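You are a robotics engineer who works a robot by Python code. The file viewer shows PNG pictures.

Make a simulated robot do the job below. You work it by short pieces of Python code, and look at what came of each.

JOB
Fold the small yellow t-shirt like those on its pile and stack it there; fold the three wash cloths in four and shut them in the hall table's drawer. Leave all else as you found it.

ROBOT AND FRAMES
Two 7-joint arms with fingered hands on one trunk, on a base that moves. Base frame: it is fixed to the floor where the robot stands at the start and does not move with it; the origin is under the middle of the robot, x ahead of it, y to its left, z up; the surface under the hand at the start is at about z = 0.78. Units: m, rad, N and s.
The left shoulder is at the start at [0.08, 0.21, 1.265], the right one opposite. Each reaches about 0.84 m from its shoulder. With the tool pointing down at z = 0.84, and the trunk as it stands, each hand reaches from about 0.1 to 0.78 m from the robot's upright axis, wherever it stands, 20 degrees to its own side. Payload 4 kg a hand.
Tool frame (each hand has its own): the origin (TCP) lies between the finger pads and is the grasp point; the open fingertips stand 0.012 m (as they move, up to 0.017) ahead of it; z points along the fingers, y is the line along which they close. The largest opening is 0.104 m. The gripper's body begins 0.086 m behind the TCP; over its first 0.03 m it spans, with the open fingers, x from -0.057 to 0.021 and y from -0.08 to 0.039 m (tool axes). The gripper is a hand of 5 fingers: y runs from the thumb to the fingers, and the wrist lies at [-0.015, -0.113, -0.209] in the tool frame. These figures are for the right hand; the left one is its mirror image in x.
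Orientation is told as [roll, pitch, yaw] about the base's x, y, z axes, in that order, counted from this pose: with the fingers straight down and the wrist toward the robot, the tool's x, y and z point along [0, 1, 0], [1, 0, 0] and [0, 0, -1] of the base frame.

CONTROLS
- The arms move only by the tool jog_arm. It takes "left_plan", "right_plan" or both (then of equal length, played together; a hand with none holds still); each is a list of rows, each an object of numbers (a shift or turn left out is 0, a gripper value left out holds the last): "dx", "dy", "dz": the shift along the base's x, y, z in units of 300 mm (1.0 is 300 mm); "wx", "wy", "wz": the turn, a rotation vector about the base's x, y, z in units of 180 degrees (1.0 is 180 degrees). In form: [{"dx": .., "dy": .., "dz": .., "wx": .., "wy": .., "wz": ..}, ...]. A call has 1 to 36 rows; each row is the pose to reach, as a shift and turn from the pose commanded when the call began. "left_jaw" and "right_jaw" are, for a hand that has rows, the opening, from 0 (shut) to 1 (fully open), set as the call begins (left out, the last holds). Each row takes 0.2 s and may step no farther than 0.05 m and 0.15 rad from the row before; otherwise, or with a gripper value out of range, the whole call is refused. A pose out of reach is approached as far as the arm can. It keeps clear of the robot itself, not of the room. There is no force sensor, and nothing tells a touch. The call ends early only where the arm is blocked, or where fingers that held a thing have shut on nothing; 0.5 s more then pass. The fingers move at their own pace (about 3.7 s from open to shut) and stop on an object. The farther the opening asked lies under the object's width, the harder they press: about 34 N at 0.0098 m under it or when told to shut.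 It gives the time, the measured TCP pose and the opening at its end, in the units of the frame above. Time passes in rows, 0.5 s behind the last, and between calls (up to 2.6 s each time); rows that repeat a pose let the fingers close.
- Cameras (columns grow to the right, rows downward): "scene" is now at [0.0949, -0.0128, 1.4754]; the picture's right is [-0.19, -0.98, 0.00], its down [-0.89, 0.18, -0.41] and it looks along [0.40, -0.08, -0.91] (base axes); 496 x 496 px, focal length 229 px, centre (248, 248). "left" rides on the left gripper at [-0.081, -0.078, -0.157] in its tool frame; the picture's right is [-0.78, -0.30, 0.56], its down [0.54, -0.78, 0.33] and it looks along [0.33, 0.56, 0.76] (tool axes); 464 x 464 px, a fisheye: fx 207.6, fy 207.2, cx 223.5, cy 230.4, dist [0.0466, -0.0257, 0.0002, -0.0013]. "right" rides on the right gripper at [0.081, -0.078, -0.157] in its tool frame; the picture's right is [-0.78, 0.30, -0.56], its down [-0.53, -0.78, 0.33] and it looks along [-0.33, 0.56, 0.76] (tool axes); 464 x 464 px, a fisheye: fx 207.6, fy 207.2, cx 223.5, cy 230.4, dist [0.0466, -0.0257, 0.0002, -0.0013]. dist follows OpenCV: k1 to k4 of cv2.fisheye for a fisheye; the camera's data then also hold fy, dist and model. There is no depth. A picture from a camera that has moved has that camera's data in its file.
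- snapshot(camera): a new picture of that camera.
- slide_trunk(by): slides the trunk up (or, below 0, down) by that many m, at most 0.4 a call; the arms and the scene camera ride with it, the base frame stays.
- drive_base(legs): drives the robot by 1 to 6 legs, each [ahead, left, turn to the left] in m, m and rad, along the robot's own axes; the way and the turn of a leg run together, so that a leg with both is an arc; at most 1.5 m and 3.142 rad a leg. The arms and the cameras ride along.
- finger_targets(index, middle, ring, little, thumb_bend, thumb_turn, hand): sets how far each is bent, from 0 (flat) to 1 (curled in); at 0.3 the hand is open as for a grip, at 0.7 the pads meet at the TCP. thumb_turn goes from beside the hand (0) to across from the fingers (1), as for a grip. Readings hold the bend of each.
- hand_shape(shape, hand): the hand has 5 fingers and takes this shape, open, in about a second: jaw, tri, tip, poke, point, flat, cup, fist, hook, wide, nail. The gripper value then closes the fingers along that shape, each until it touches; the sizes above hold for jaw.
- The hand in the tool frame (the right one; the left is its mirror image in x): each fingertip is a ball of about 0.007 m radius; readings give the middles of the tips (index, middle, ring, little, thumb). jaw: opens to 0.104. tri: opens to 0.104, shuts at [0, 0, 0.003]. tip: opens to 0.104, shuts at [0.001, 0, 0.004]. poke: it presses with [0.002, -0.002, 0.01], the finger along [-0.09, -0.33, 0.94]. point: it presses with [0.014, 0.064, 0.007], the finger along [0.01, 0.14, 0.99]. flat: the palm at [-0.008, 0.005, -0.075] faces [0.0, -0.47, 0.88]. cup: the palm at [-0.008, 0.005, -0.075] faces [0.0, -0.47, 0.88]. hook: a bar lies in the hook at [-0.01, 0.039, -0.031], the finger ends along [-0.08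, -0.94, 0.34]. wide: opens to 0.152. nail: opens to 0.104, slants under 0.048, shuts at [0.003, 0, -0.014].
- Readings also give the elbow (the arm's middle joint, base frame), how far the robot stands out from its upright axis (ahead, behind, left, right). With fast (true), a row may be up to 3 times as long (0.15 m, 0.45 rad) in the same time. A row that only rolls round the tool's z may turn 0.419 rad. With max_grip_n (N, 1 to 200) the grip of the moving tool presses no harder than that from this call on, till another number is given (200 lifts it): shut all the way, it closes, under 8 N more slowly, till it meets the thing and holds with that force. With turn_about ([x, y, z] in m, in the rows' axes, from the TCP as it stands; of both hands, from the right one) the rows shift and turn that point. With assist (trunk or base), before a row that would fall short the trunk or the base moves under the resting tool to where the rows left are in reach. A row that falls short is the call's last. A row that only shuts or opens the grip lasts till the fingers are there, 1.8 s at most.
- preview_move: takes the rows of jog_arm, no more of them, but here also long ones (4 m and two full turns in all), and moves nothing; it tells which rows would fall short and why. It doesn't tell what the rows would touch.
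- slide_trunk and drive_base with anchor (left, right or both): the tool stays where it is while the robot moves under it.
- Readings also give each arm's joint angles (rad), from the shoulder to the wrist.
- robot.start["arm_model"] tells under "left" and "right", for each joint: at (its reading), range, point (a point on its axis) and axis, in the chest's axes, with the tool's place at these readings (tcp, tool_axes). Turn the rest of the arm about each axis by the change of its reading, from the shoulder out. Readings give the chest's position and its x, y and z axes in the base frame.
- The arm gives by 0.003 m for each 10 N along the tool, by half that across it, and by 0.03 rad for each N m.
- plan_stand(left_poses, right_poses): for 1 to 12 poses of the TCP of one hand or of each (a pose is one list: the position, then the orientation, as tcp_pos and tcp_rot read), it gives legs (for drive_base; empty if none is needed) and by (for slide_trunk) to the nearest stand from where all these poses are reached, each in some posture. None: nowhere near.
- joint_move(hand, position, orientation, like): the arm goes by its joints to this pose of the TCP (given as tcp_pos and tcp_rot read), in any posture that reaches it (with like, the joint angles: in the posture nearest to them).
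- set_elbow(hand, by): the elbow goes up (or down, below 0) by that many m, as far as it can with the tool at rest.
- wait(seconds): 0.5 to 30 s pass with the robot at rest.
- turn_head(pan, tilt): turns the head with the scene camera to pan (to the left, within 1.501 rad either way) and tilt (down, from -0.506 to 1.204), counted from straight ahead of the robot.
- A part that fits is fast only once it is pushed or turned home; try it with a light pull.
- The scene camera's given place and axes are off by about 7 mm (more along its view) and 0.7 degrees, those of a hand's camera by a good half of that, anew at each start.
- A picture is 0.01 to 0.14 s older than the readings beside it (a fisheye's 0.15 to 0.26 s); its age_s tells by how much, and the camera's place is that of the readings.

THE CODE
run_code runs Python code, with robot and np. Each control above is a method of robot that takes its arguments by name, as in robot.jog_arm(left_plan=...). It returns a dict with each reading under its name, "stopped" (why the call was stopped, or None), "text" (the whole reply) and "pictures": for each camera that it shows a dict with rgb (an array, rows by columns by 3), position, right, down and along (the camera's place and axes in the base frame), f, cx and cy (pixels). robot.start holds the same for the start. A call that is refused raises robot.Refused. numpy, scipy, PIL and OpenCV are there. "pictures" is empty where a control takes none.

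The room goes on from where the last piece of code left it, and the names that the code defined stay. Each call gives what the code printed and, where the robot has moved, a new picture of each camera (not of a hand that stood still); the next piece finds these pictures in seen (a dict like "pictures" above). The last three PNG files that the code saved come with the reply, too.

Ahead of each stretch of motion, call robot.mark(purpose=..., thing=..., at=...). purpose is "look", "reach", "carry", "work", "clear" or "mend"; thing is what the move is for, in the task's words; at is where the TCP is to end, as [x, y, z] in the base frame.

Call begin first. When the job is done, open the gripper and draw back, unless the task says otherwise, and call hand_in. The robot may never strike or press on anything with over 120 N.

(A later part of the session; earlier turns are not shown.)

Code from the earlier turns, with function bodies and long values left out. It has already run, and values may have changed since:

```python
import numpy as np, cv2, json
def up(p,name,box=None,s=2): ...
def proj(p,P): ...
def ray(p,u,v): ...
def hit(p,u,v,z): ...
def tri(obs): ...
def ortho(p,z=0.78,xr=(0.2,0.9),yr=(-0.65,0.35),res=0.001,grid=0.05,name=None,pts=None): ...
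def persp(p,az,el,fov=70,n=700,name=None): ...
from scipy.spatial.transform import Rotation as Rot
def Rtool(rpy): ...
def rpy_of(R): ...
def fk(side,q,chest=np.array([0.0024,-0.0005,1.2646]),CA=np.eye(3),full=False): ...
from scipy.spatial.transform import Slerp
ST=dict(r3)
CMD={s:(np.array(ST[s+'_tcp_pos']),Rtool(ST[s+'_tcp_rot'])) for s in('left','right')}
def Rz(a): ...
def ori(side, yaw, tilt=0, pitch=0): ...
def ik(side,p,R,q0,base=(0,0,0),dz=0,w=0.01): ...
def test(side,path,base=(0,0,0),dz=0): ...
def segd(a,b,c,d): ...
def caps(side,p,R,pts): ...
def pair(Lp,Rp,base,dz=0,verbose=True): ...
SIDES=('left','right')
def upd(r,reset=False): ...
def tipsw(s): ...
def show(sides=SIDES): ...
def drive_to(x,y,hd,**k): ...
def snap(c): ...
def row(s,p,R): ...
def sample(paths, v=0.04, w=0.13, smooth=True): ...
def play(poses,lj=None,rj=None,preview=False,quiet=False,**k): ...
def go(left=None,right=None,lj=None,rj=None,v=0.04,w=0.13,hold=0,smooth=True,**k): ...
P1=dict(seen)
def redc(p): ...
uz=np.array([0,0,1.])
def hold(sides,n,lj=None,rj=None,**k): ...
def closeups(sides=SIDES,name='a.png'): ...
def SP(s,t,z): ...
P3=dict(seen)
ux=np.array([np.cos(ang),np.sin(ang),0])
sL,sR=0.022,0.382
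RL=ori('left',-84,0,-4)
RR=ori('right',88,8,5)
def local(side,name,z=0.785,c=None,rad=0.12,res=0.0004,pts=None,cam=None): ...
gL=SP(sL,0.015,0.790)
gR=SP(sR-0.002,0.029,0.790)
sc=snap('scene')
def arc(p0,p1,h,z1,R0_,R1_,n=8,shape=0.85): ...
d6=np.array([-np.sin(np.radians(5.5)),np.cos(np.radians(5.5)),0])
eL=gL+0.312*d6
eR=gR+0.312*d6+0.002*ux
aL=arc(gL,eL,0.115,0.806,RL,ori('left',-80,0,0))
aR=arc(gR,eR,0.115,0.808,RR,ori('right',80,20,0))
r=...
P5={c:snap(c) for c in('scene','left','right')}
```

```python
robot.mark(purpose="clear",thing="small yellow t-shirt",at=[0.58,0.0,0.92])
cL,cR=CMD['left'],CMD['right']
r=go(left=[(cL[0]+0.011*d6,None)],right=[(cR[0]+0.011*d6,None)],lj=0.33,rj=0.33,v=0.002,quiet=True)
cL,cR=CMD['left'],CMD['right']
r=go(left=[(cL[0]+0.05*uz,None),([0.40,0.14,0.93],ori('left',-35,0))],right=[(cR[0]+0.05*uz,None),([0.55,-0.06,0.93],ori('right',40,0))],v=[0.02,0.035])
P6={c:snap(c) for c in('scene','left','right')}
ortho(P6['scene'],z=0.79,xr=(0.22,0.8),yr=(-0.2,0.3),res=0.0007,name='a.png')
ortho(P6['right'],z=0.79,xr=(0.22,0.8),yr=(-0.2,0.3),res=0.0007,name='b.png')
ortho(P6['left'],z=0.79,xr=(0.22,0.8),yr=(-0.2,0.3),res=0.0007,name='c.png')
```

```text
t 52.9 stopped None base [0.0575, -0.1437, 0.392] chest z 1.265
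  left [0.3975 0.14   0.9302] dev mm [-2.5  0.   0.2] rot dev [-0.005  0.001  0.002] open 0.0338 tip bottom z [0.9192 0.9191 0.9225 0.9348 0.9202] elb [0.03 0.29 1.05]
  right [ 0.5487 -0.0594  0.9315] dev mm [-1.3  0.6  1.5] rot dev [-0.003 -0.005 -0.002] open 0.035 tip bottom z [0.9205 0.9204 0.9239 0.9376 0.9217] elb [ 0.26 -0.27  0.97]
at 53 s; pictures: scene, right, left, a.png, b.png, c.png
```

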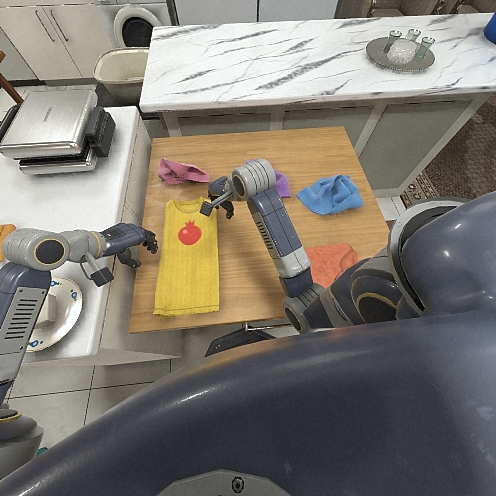

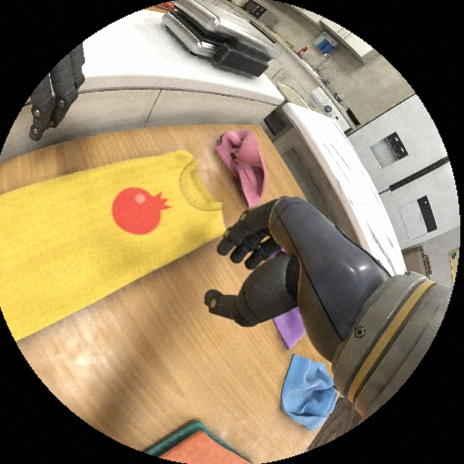

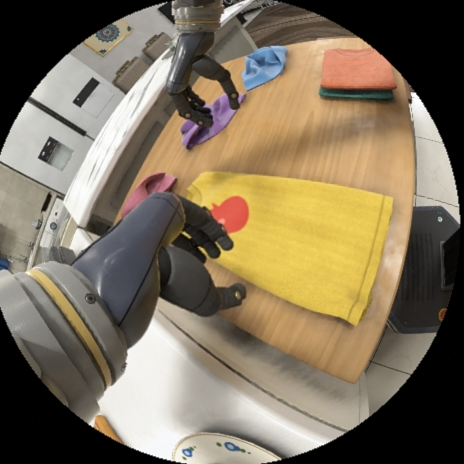

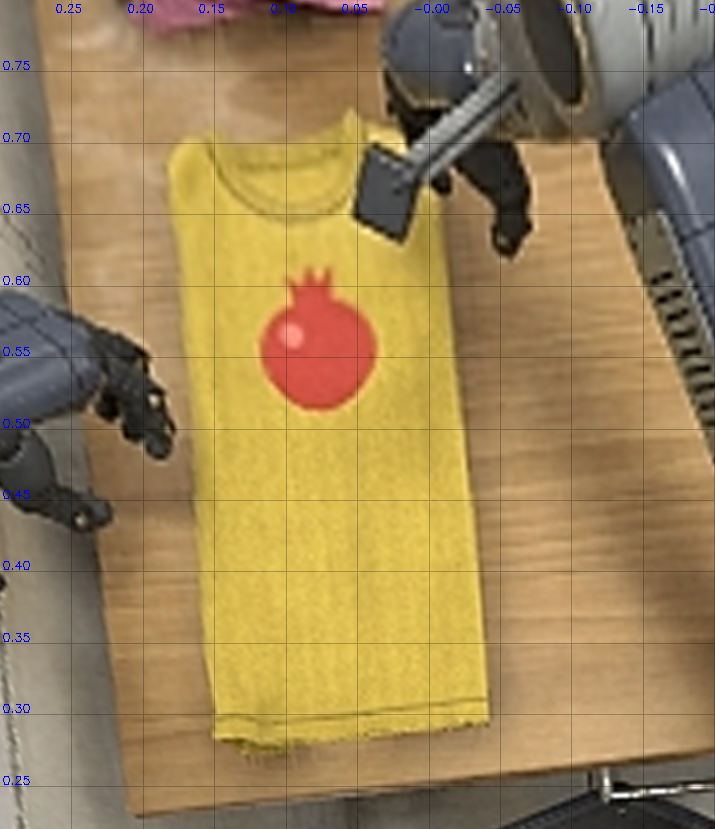

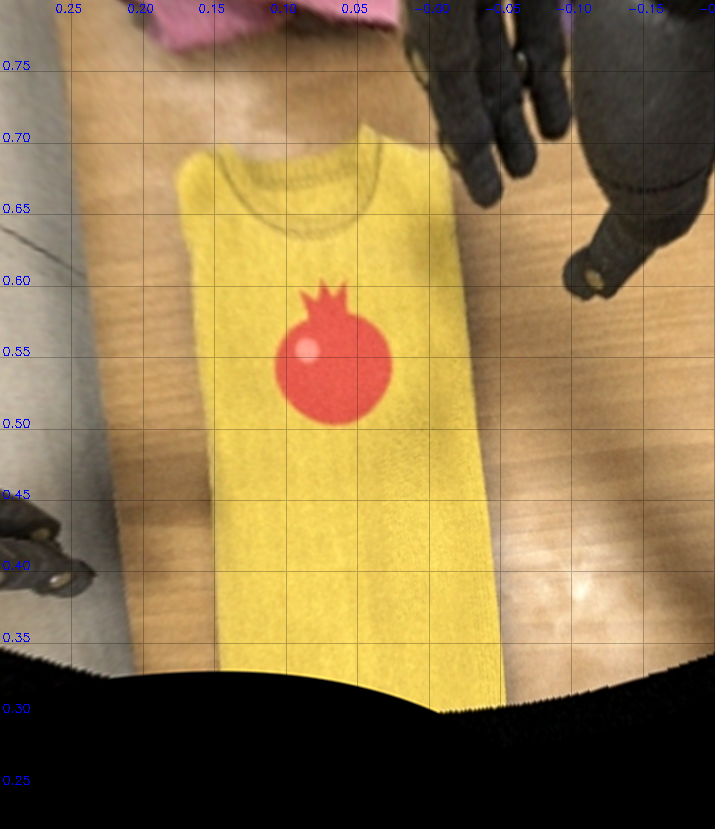

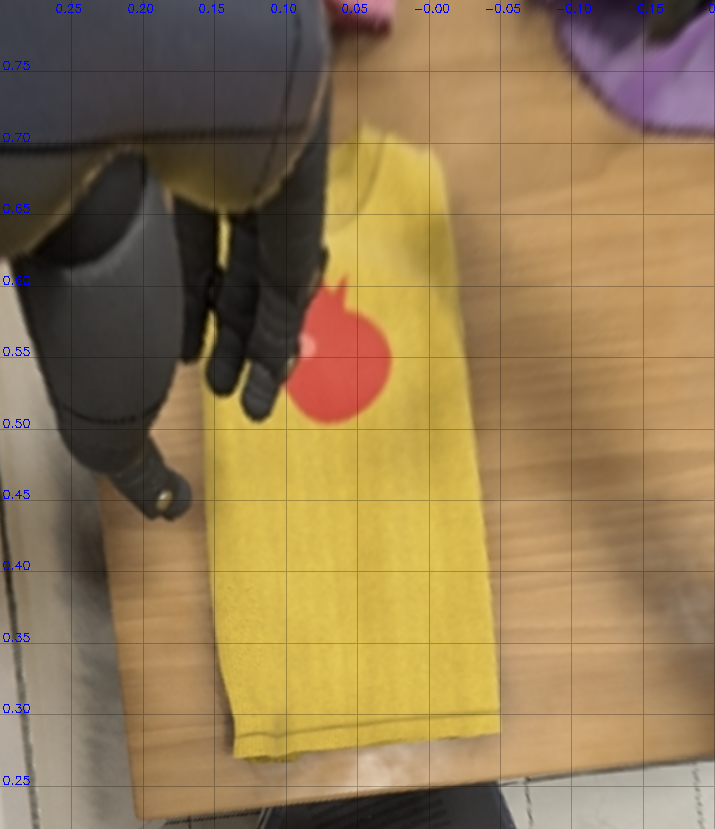

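```python
ortho(P3['left'],z=0.812,xr=(0.25,0.58),yr=(-0.58,-0.22),res=0.0005,name='a.png',grid=0.02)
ortho(P6['left'],z=0.812,xr=(0.25,0.58),yr=(-0.58,-0.22),res=0.0005,name='b.png',grid=0.02)
ortho(P1['right'],z=0.812,xr=(0.25,0.58),yr=(-0.58,-0.22),res=0.0005,name='c.png',grid=0.02)
for base in [(0.0,-0.14,-40),(0.02,-0.16,-35),(0.0,-0.2,-25)]:
    print(base)
    Lp=[((0.49,-0.51,1.05),ori('left',-107,0)),((0.465,-0.285,0.83),ori('left',-107,0))]
    Rp=[((0.34,-0.53,1.05),ori('right',-57,0)),((0.315,-0.305,0.83),ori('right',-57,0))]
    pair(Lp,Rp,base)
print('pick'); pair([((0.478,0.138,0.8),ori('left',-21,0))],[((0.488,-0.012,0.8),ori('right',29,0))],(0.057,-0.144,22.5))
```

```text
(0.0, -0.14, -40)
  gap 0.020 | l e0.000 a0.00 ext0.51 q6 -1.26 elb[ 0.47 -0.12  1.18] | r e0.000 a0.00 ext0.35 q6 -1.89 elb[ 0.09 -0.39  1.02]
  gap 0.020 | l e0.000 a0.00 ext0.42 q6 -1.02 elb[0.38 0.09 1.06] | r e0.000 a0.00 ext0.41 q6 -1.63 elb[-0.02 -0.35  0.97]
(0.02, -0.16, -35)
  gap 0.020 | l e0.000 a0.00 ext0.50 q6 -1.25 elb[ 0.48 -0.12  1.18] | r e0.000 a0.00 ext0.31 q6 -1.96 elb[ 0.11 -0.4   1.  ]
  gap 0.020 | l e0.000 a0.00 ext0.41 q6 -0.99 elb[0.39 0.09 1.07] | r e0.000 a0.00 ext0.39 q6 -1.70 elb[-0.01 -0.37  0.97]
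(0.0, -0.2, -25)
  gap 0.020 | l e0.000 a0.00 ext0.52 q6 -1.28 elb[ 0.44 -0.13  1.19] | r e0.000 a0.00 ext0.28 q6 -1.96 elb[ 0.12 -0.38  1.  ]
  gap 0.020 | l e0.000 a0.00 ext0.44 q6 -1.11 elb[0.35 0.07 1.06] | r e0.000 a0.00 ext0.40 q6 -1.76 elb[ 0.01 -0.4   0.97]
pick
  gap 0.019 | l e0.000 a0.00 ext0.43 q6 -0.86 elb[0.08 0.25 1.02] | r e0.000 a0.00 ext0.39 q6 -1.06 elb[ 0.21 -0.31  0.96]
at 53 s; pictures: a.png, b.png, c.png
```

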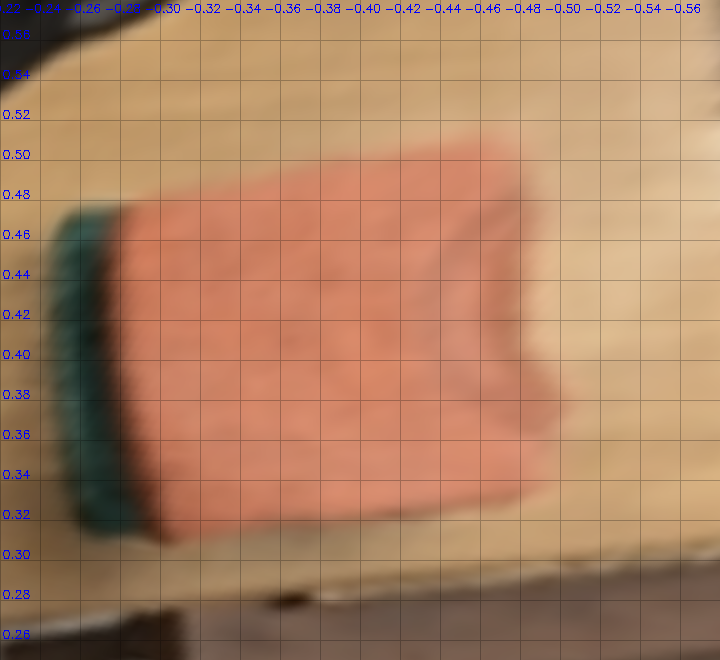

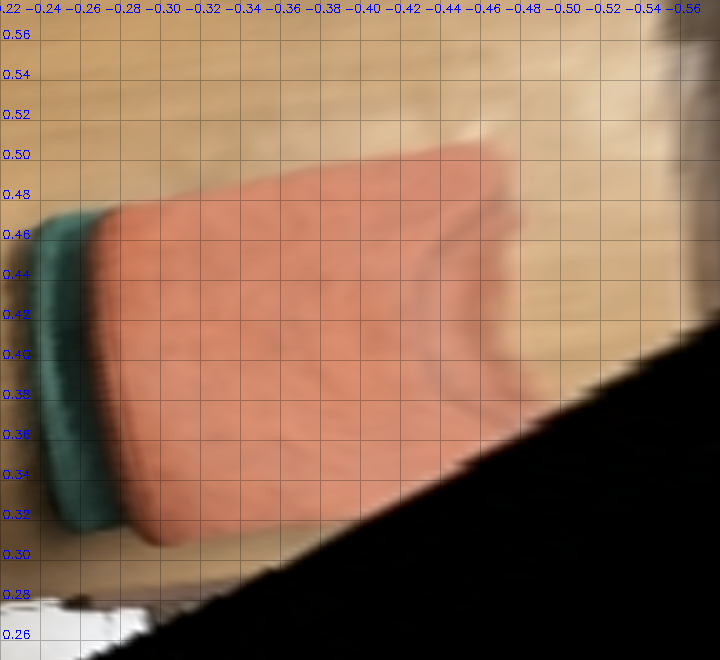

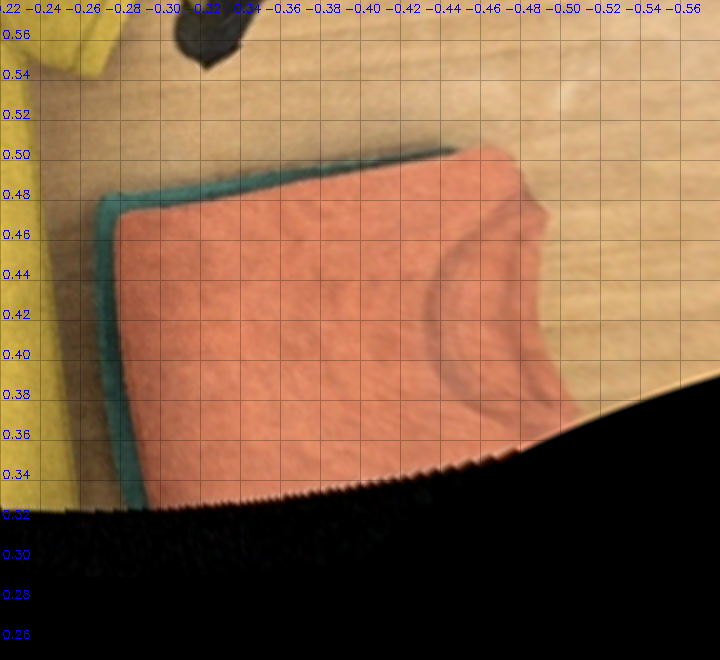

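```python
ang=np.radians(4.2); ux=np.array([np.cos(ang),np.sin(ang),0]); uy=np.array([-np.sin(ang),np.cos(ang),0])
C=np.array([0.483,0.063,0]); HW=0.074
gL=C+HW*uy+0.7915*uz; gR=C-HW*uy+0.7915*uz
RL=ori('left',4.2-27,0); RR=ori('right',4.2+27,0)
robot.mark(purpose="reach",thing="small yellow t-shirt",at=list(gR))
r=go(left=[(gL+0.04*uz,RL),(gL+0.012*uz,RL),(gL,RL)],right=[(gR+0.04*uz,RR),(gR+0.012*uz,RR),(gR,RR)],v=[0.03,0.02,0.008],lj=0.38,rj=0.38)
if not r['stopped']:
    r=hold(SIDES,2,0,0); closeups()
```

```text
t 55.0 stopped None base [0.0574, -0.1437, 0.392] chest z 1.2653
  left [0.4758 0.1365 0.7951] dev mm [-1.8 -0.3  3.6] rot dev [-0.001 -0.007  0.002] open 0.0386 tip bottom z [0.7846 0.784  0.7882 0.8004 0.7847] elb [0.08 0.25 1.02]
  right [ 0.487  -0.0101  0.7949] dev mm [-1.4  0.7  3.4] rot dev [ 0.002 -0.003  0.005] open 0.0396 tip bottom z [0.7837 0.7844 0.7887 0.7996 0.7855] elb [ 0.21 -0.31  0.96]
t 58.0 stopped None base [0.0574, -0.1437, 0.392] chest z 1.2652
  left [0.4758 0.1354 0.7956] dev mm [-1.8 -1.4  4.1] rot dev [-0.003 -0.006  0.002] open 0.0 tip bottom z [0.7839 0.7847 0.787  0.801  0.7864] elb [0.08 0.25 1.02]
  right [ 0.4869 -0.0096  0.7961] dev mm [-1.5  1.2  4.6] rot dev [ 0.002 -0.003  0.005] open 0.0 tip bottom z [0.784  0.7841 0.7891 0.8007 0.7855] elb [ 0.21 -0.31  0.96]
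at 58 s; pictures: scene, right, left, a.png
```

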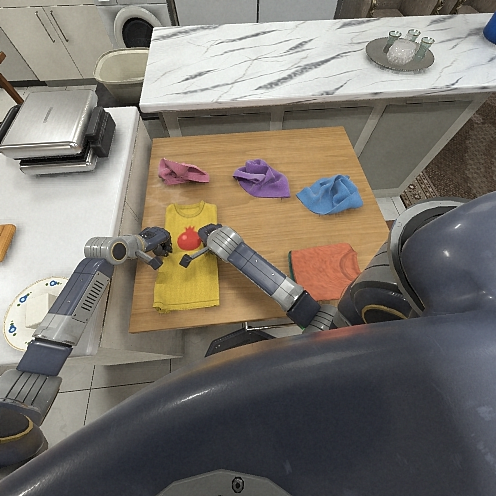

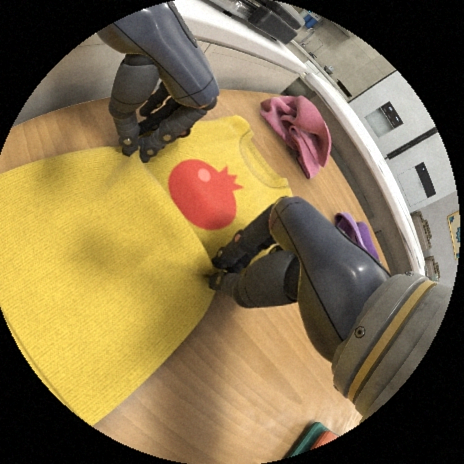

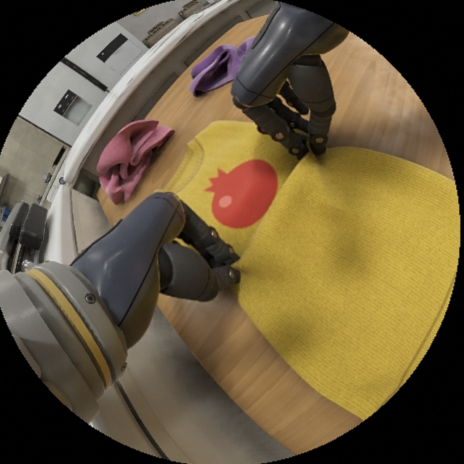

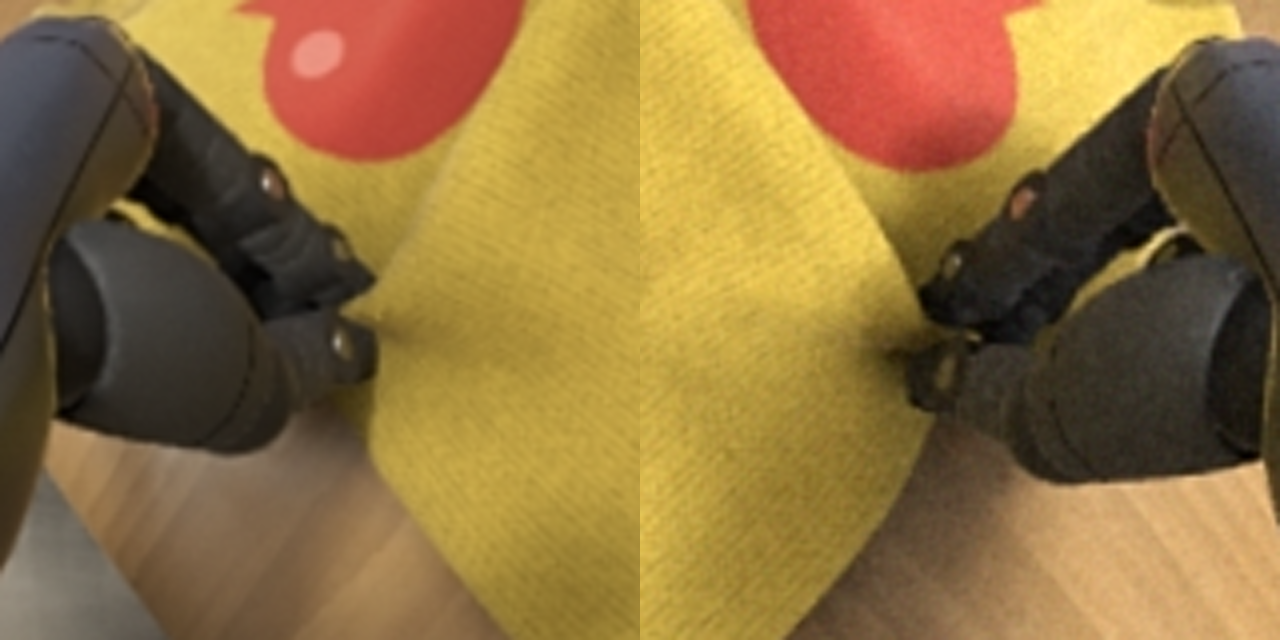

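```python
def pairpose(c,ang_deg,hw,splay=27,pitch=0):
    u=Rz(ang_deg)@np.array([0,1.,0]); c=np.array(c,float)
    return (c+hw*u,ori('left',ang_deg-splay,0,pitch)),(c-hw*u,ori('right',ang_deg+splay,0,pitch))
def gopair(wps,**k):
    P=[pairpose(*w) for w in wps]; return go(left=[p[0] for p in P],right=[p[1] for p in P],**k)
robot.mark(purpose="carry",thing="small yellow t-shirt",at=[0.315,-0.30,0.83])
r=gopair([(C+0.82*uz,4.2,HW),(C+0.97*uz,4.2,HW+0.001),(C+1.055*uz-0.02*uy,4.2,HW+0.001)],v=[0.012,0.022,0.022])
```

```text
t 61.3 stopped None base [0.0575, -0.1437, 0.392] chest z 1.2653
  left [0.4768 0.1171 1.0554] dev mm [-2.2 -0.8  0.4] rot dev [-0.003 -0.001 -0.   ] open 0.0 tip bottom z [1.0437 1.0441 1.0467 1.0607 1.0453] elb [0.16 0.32 1.12]
  right [ 0.4883 -0.0312  1.0561] dev mm [-1.7  0.5  1.1] rot dev [-0.001  0.002  0.005] open 0.0 tip bottom z [1.0445 1.0441 1.0491 1.0607 1.0455] elb [ 0.31 -0.21  1.  ]
at 61 s; pictures: scene, right, left
```

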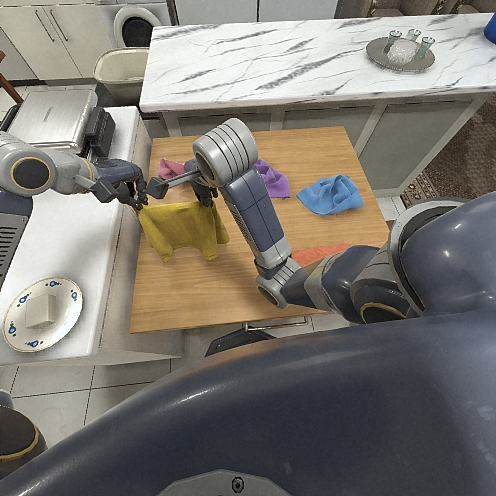

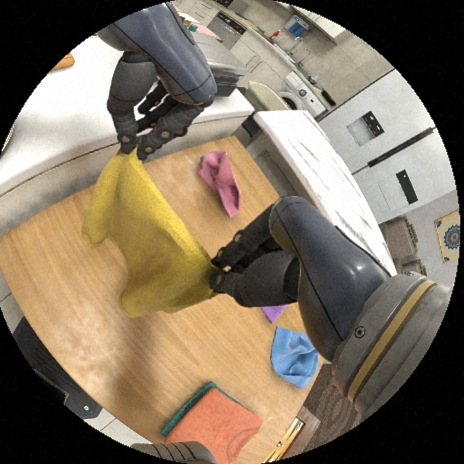

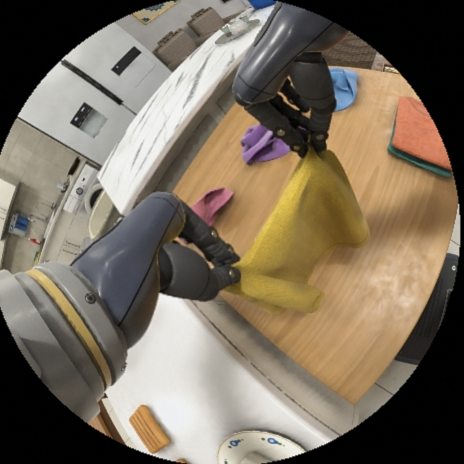

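```python
P7={c:snap(c) for c in('scene','left','right')}
up(P7['scene'],'a.png',(110,160,260,290),6)
up(P7['right'],'b.png',(60,130,250,340),4.5)
up(P7['left'],'c.png',(200,130,400,340),4.5)
```

```text
at 64 s; pictures: a.png, b.png, c.png
```

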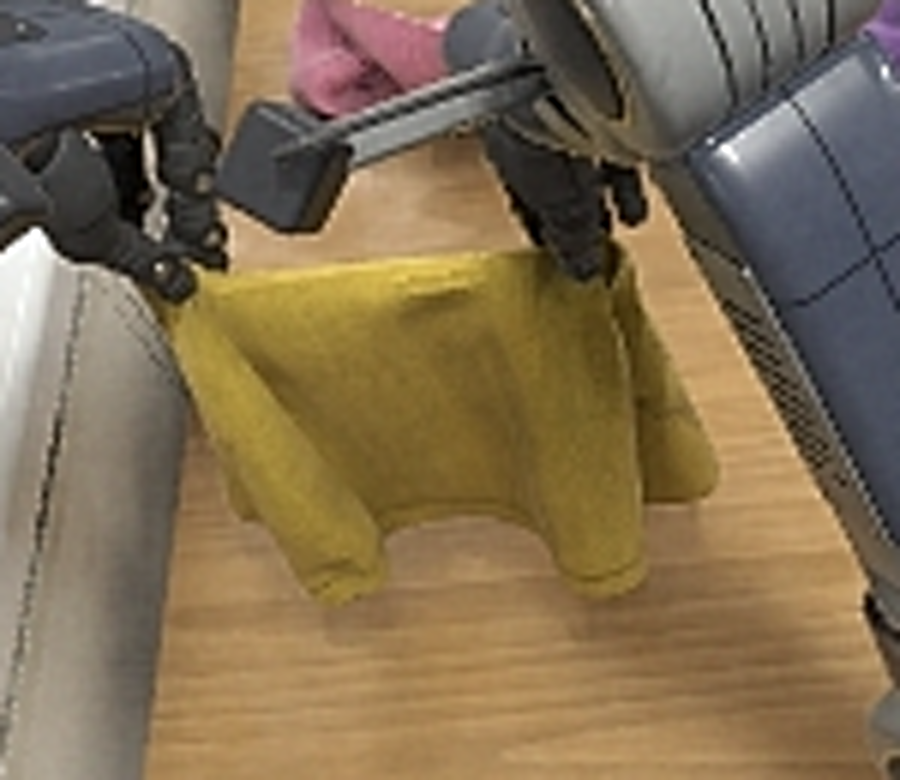

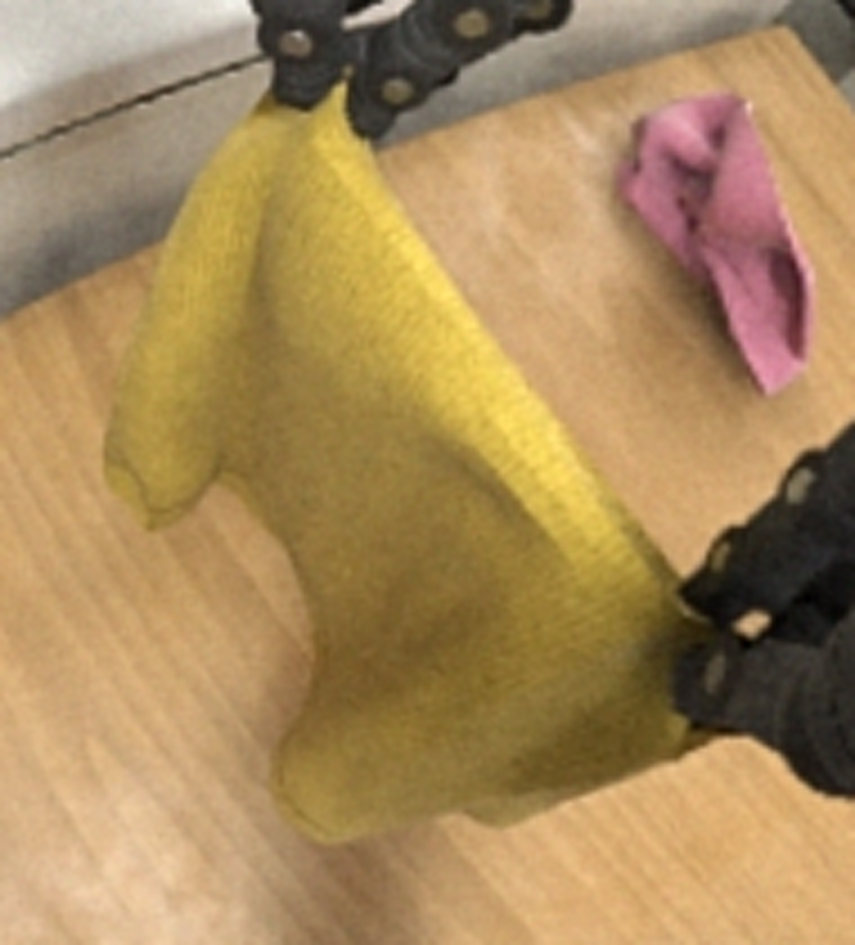

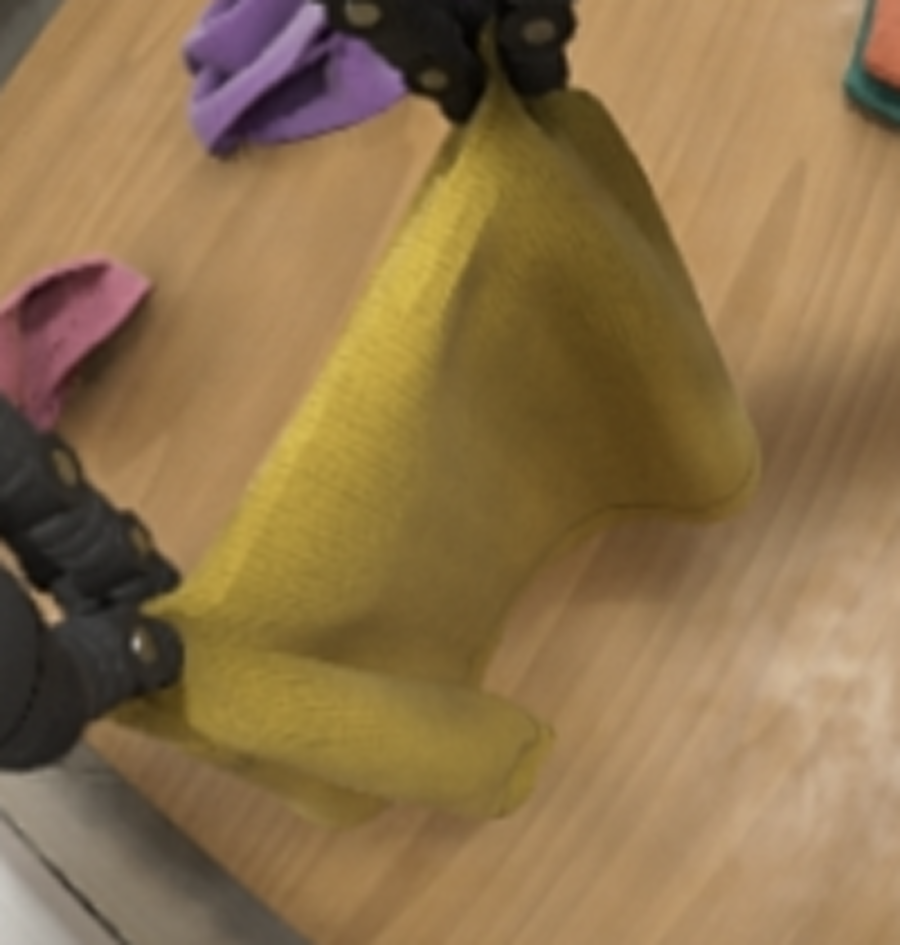

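```python
r=drive_to(0.0,-0.14,-40)
r=robot.turn_head(pan=0.0,tilt=1.1); upd(r)
P8={c:snap(c) for c in('scene','left','right')}
for c,n in zip(('scene','left','right'),'abc'): ortho(P8[c],z=0.81,xr=(0.2,0.62),yr=(-0.62,-0.18),res=0.0006,name=n+'.png',grid=0.02)
```

```text
t 66.8 stopped None base [0.0009, -0.1417, -0.715] chest z 1.2653
  left [ 0.4205 -0.3984  1.0553] dev mm [0. 0. 0.] rot dev [0. 0. 0.] open 0.0 tip bottom z [1.0436 1.0438 1.0466 1.0606 1.0447] elb [ 0.46 -0.02  1.12]
  right [ 0.2924 -0.475   1.0564] dev mm [0. 0. 0.] rot dev [0. 0. 0.] open 0.0 tip bottom z [1.0448 1.0444 1.0495 1.0611 1.0454] elb [ 0.05 -0.39  1.  ]
at 69 s; pictures: scene, right, left, a.png, b.png, c.png
```

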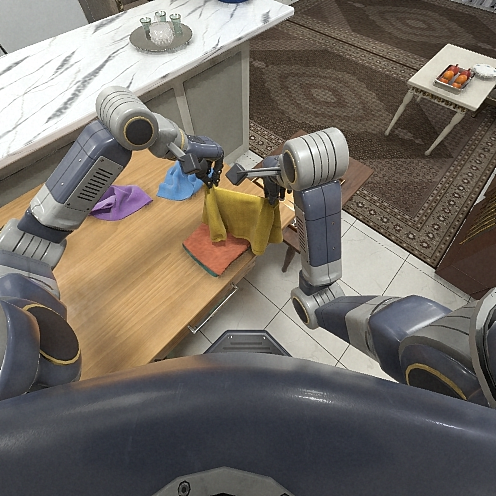

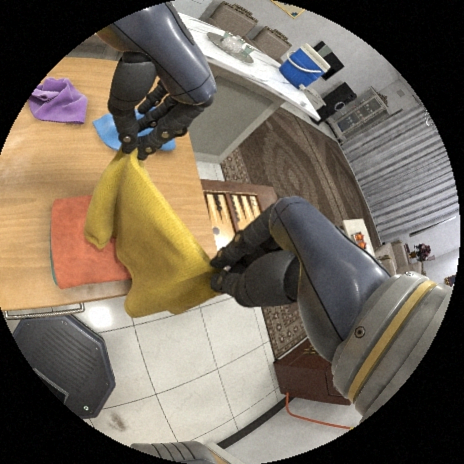

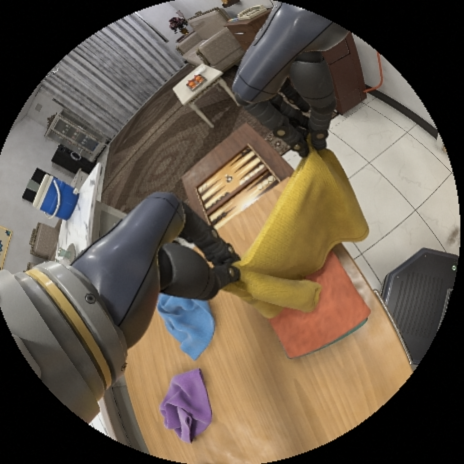

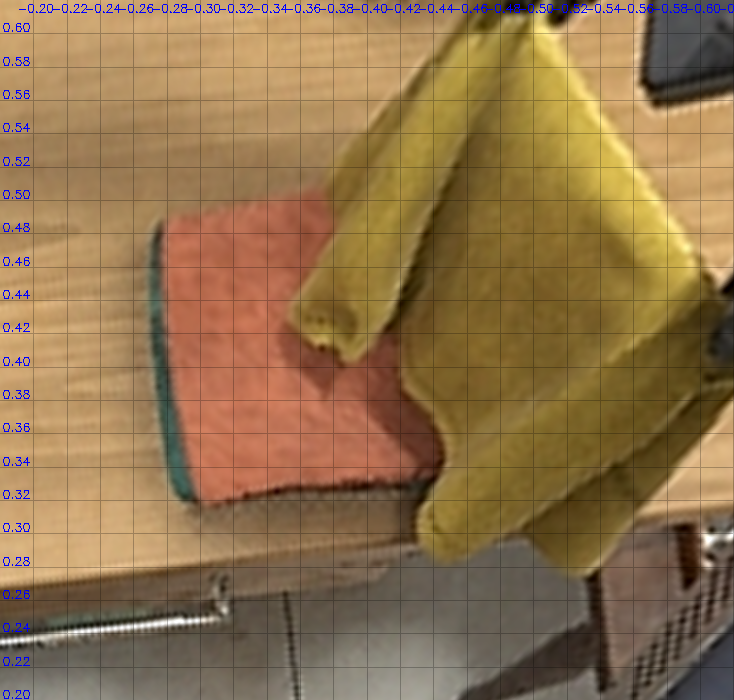

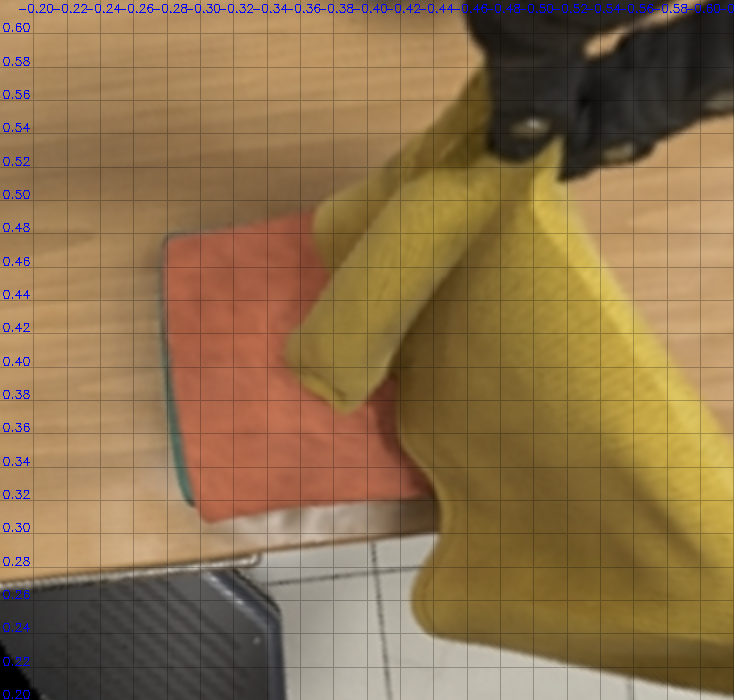

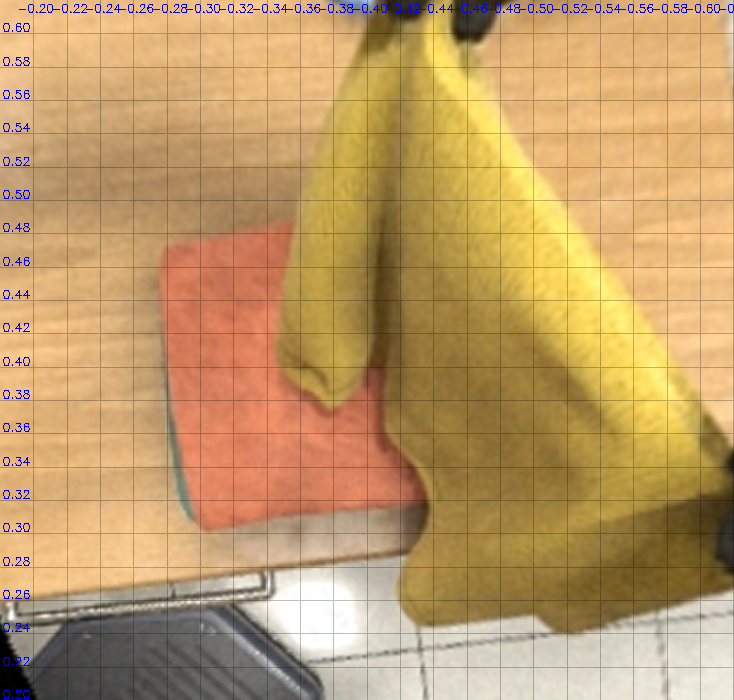

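```python
def O(p,x,y,z): return (p,*proj(p,[x,y,z]))
print('left curl',tri([O(P8['scene'],0.402,-0.388,.81),O(P8['left'],0.373,-0.388,.81),O(P8['right'],0.373,-0.380,.81)]))
print('right curl',tri([O(P8['scene'],0.287,-0.445,.81),O(P8['left'],0.240,-0.435,.81),O(P8['right'],0.246,-0.435,.81)]))
print('mid',tri([O(P8['scene'],0.39,-0.425,.81),O(P8['left'],0.36,-0.422,.81),O(P8['right'],0.355,-0.415,.81)]))
da=-82; dv=Rz(da)@np.array([1.,0,0]); F=np.array([0.390,-0.284,0])
W=[(F+0.275*dv+1.055*uz+[0.012,0,0],da,HW+0.001),(F+0.265*dv+1.03*uz+[0.012,0,0],da,HW+0.001),(F+0.19*dv+0.99*uz,da,HW+0.001),(F+0.008*dv+0.838*uz,da,HW+0.001)]
r=gopair(W,v=0.02,preview=True)
```

```text
left curl (array([ 0.36487514, -0.37538687,  0.87352883]), [0.0075, 0.0035, 0.0082])
right curl (array([ 0.25695736, -0.41558284,  0.89516778]), [0.0032, 0.0047, 0.0075])
mid (array([ 0.35059   , -0.40413805,  0.88131944]), [0.0061, 0.0051, 0.0107])
27 rows: every row is in reach
left fingertips at the last pose, as now bent (base frame): [[0.458, -0.283, 0.833], [0.471, -0.288, 0.833], [0.491, -0.291, 0.837], [0.506, -0.298, 0.85], [0.467, -0.275, 0.835]]
right fingertips at the last pose, as now bent (base frame): [[0.325, -0.302, 0.833], [0.308, -0.314, 0.833], [0.295, -0.318, 0.838], [0.282, -0.328, 0.85], [0.311, -0.295, 0.834]]
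at 72 s; pictures: scene
```

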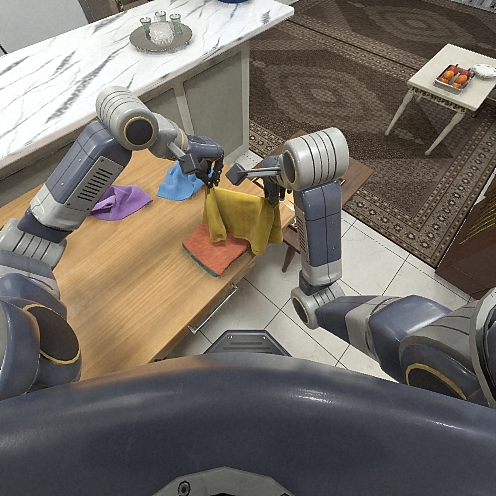

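```python
robot.mark(purpose="carry",thing="small yellow t-shirt",at=[0.317,-0.302,0.838])
W=[(F+0.285*dv+1.04*uz+[0.014,0,0],da,HW+0.001),(F+0.272*dv+0.995*uz+[0.014,0,0],da,HW+0.001),(F+0.185*dv+0.965*uz,da,HW+0.001),(F+0.008*dv+0.838*uz,da,HW+0.001)]
r=gopair(W,v=[0.03,0.018,0.018,0.018])
P9={c:snap(c) for c in('scene','left','right')}
for c,n in zip(('scene','left','right'),'abc'): ortho(P9[c],z=0.825,xr=(0.2,0.62),yr=(-0.62,-0.18),res=0.0006,name=n+'.png',grid=0.02)
```

```text
t 77.9 stopped None base [0.0009, -0.1418, -0.715] chest z 1.2662
  left [ 0.4646 -0.2833  0.8412] dev mm [-0.8 -1.8  3.2] rot dev [-0.009 -0.004  0.001] open 0.0 tip bottom z [0.8295 0.8295 0.8328 0.8469 0.8313] elb [0.33 0.06 1.01]
  right [ 0.3172 -0.3037  0.8413] dev mm [ 0.4 -1.3  3.3] rot dev [-0.002 -0.006 -0.003] open 0.0 tip bottom z [0.8298 0.8293 0.8342 0.8457 0.8302] elb [-0.02 -0.35  0.97]
at 79 s; pictures: scene, right, left, a.png, b.png, c.png
```

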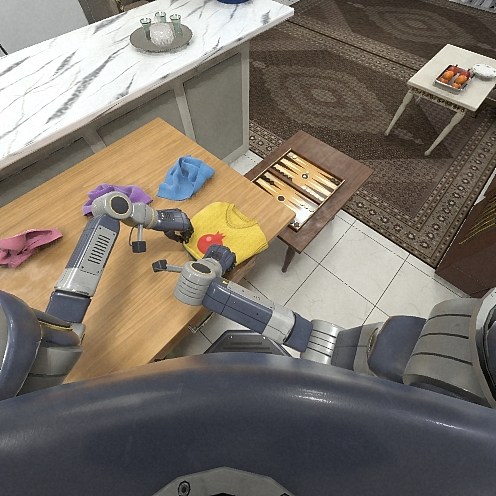

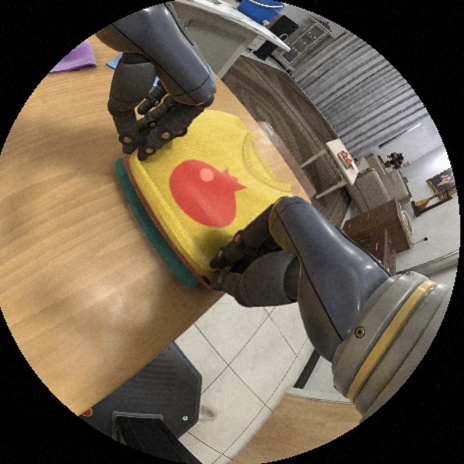

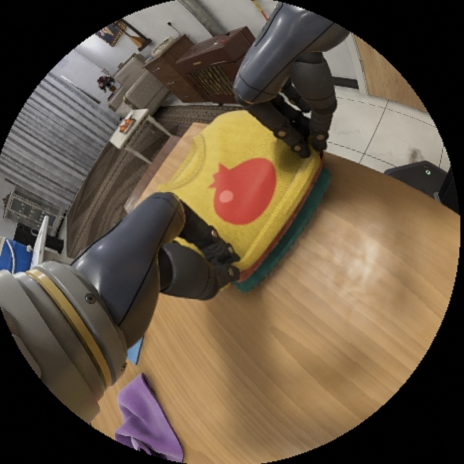

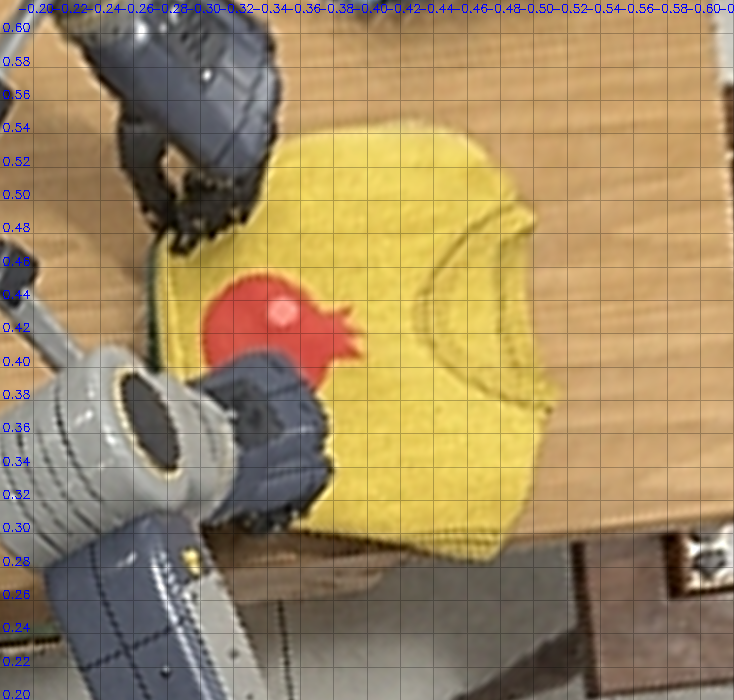

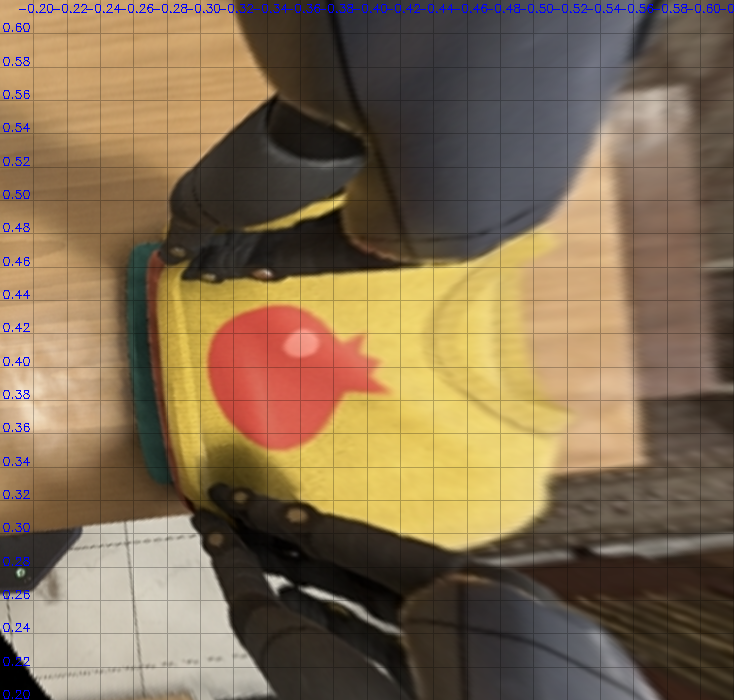

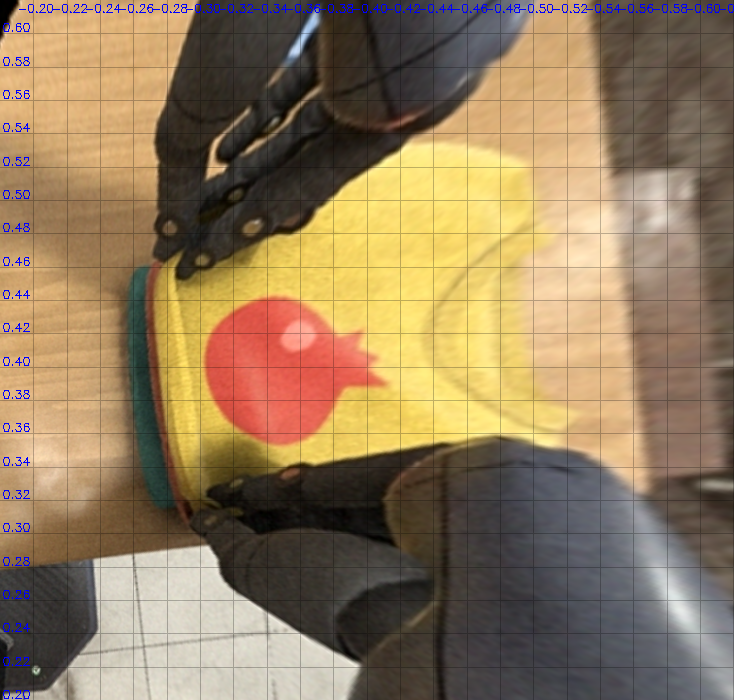

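```python
robot.mark(purpose="clear",thing="small yellow t-shirt",at=[0.33,-0.45,0.93])
r=gopair([(F+0.006*dv+0.846*uz,da,HW+0.001)],v=0.002,lj=0.3,rj=0.3,quiet=True)
r=gopair([(F+0.006*dv+0.89*uz,da,HW+0.003),(F+0.16*dv+0.93*uz,da,0.10,35)],v=[0.02,0.03])
P10={c:snap(c) for c in('scene','left','right')}
for c,n in zip(('scene','left','right'),'abc'): ortho(P10[c],z=0.825,xr=(0.2,0.62),yr=(-0.62,-0.18),res=0.0006,name=n+'.png',grid=0.02)
```

```text
t 83.0 stopped None base [0.0009, -0.1417, -0.715] chest z 1.2656
  left [ 0.5114 -0.4283  0.9303] dev mm [0.1 0.2 0.3] rot dev [-0.003 -0.002  0.002] open 0.0329 tip bottom z [0.9193 0.9199 0.9231 0.9357 0.9205] elb [ 0.45 -0.06  1.1 ]
  right [ 0.3131 -0.4558  0.9298] dev mm [-0.1  0.6 -0.2] rot dev [ 0.003 -0.     0.   ] open 0.0317 tip bottom z [0.9191 0.9185 0.9227 0.9347 0.9197] elb [-0.03 -0.36  0.97]
at 83 s; pictures: scene, right, left, a.png, b.png, c.png
```

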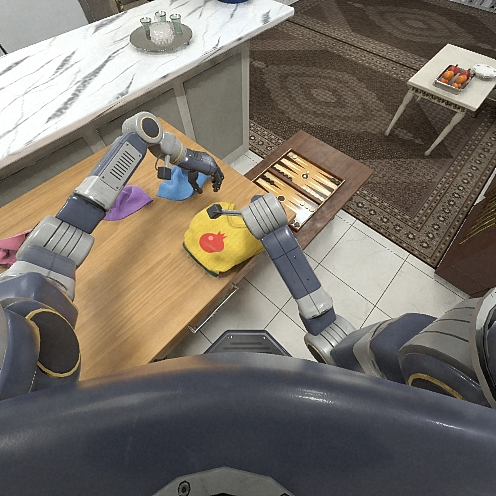

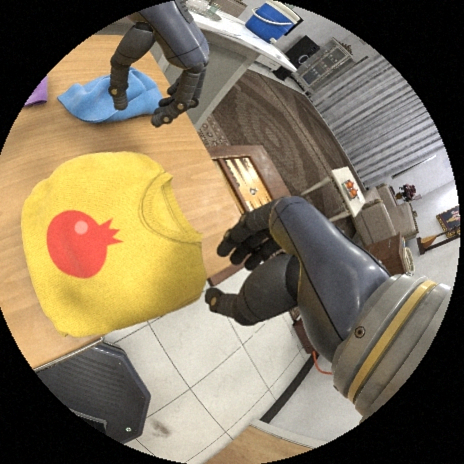

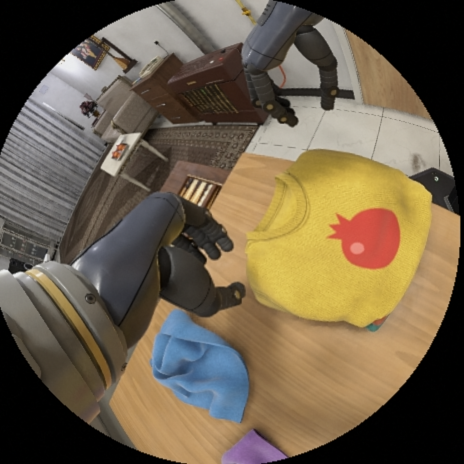

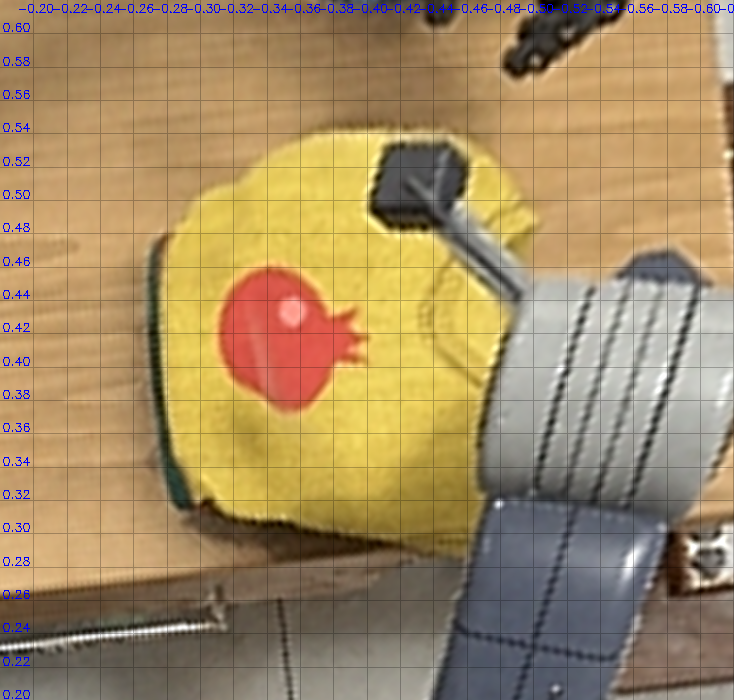

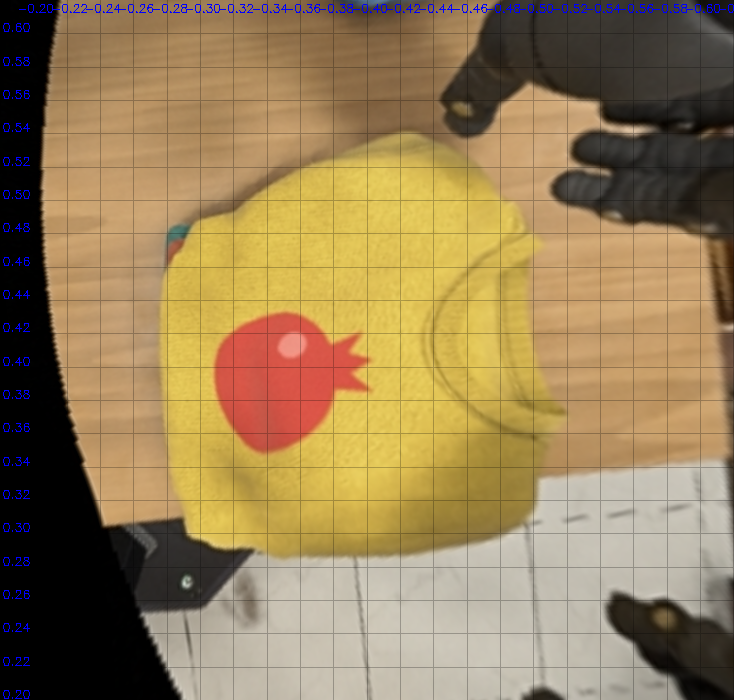

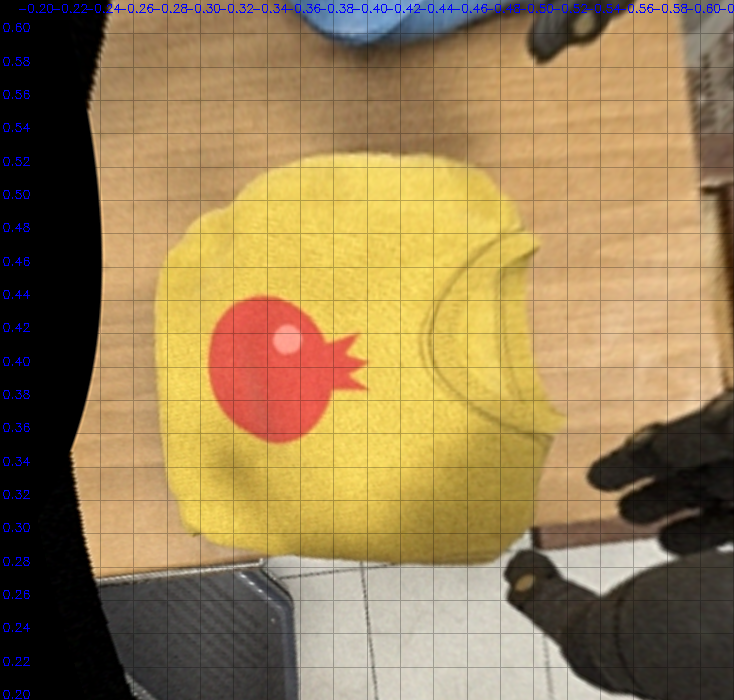

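```python
z=0.825
for nm,l,r_,s in [('crown',(0.404,-0.403),(0.404,-0.401),(0.418,-0.398)),('neck far',(0.474,-0.506),(0.472,-0.503),(0.488,-0.503)),('neck near',(0.372,-0.520),(0.366,-0.519),None),('neck low',(0.415,-0.434),(0.415,-0.433),(0.428,-0.432)),('spot',(0.413,-0.355),(0.416,-0.352),(0.433,-0.355))]:
    o=[O(P10['left'],*l,z),O(P10['right'],*r_,z)]
    print(nm,tri(o))
up(P10['left'],'a.png',(220,130,450,350),4.5); up(P10['right'],'b.png',(0,130,240,350),4.5)
```

```text
crown (array([ 0.40405039, -0.40176886,  0.82581231]), [0.0009, 0.0009])
neck far (array([ 0.47371922, -0.50555291,  0.82336667]), [0.0013, 0.0013])
neck near (array([ 0.36806418, -0.52657352,  0.81506829]), [0.0008, 0.0008])
neck low (array([ 0.41501153, -0.43326549,  0.82559472]), [0.0005, 0.0005])
spot (array([ 0.41413863, -0.35301713,  0.83087389]), [0.0012, 0.0012])
at 83 s; pictures: a.png, b.png
```

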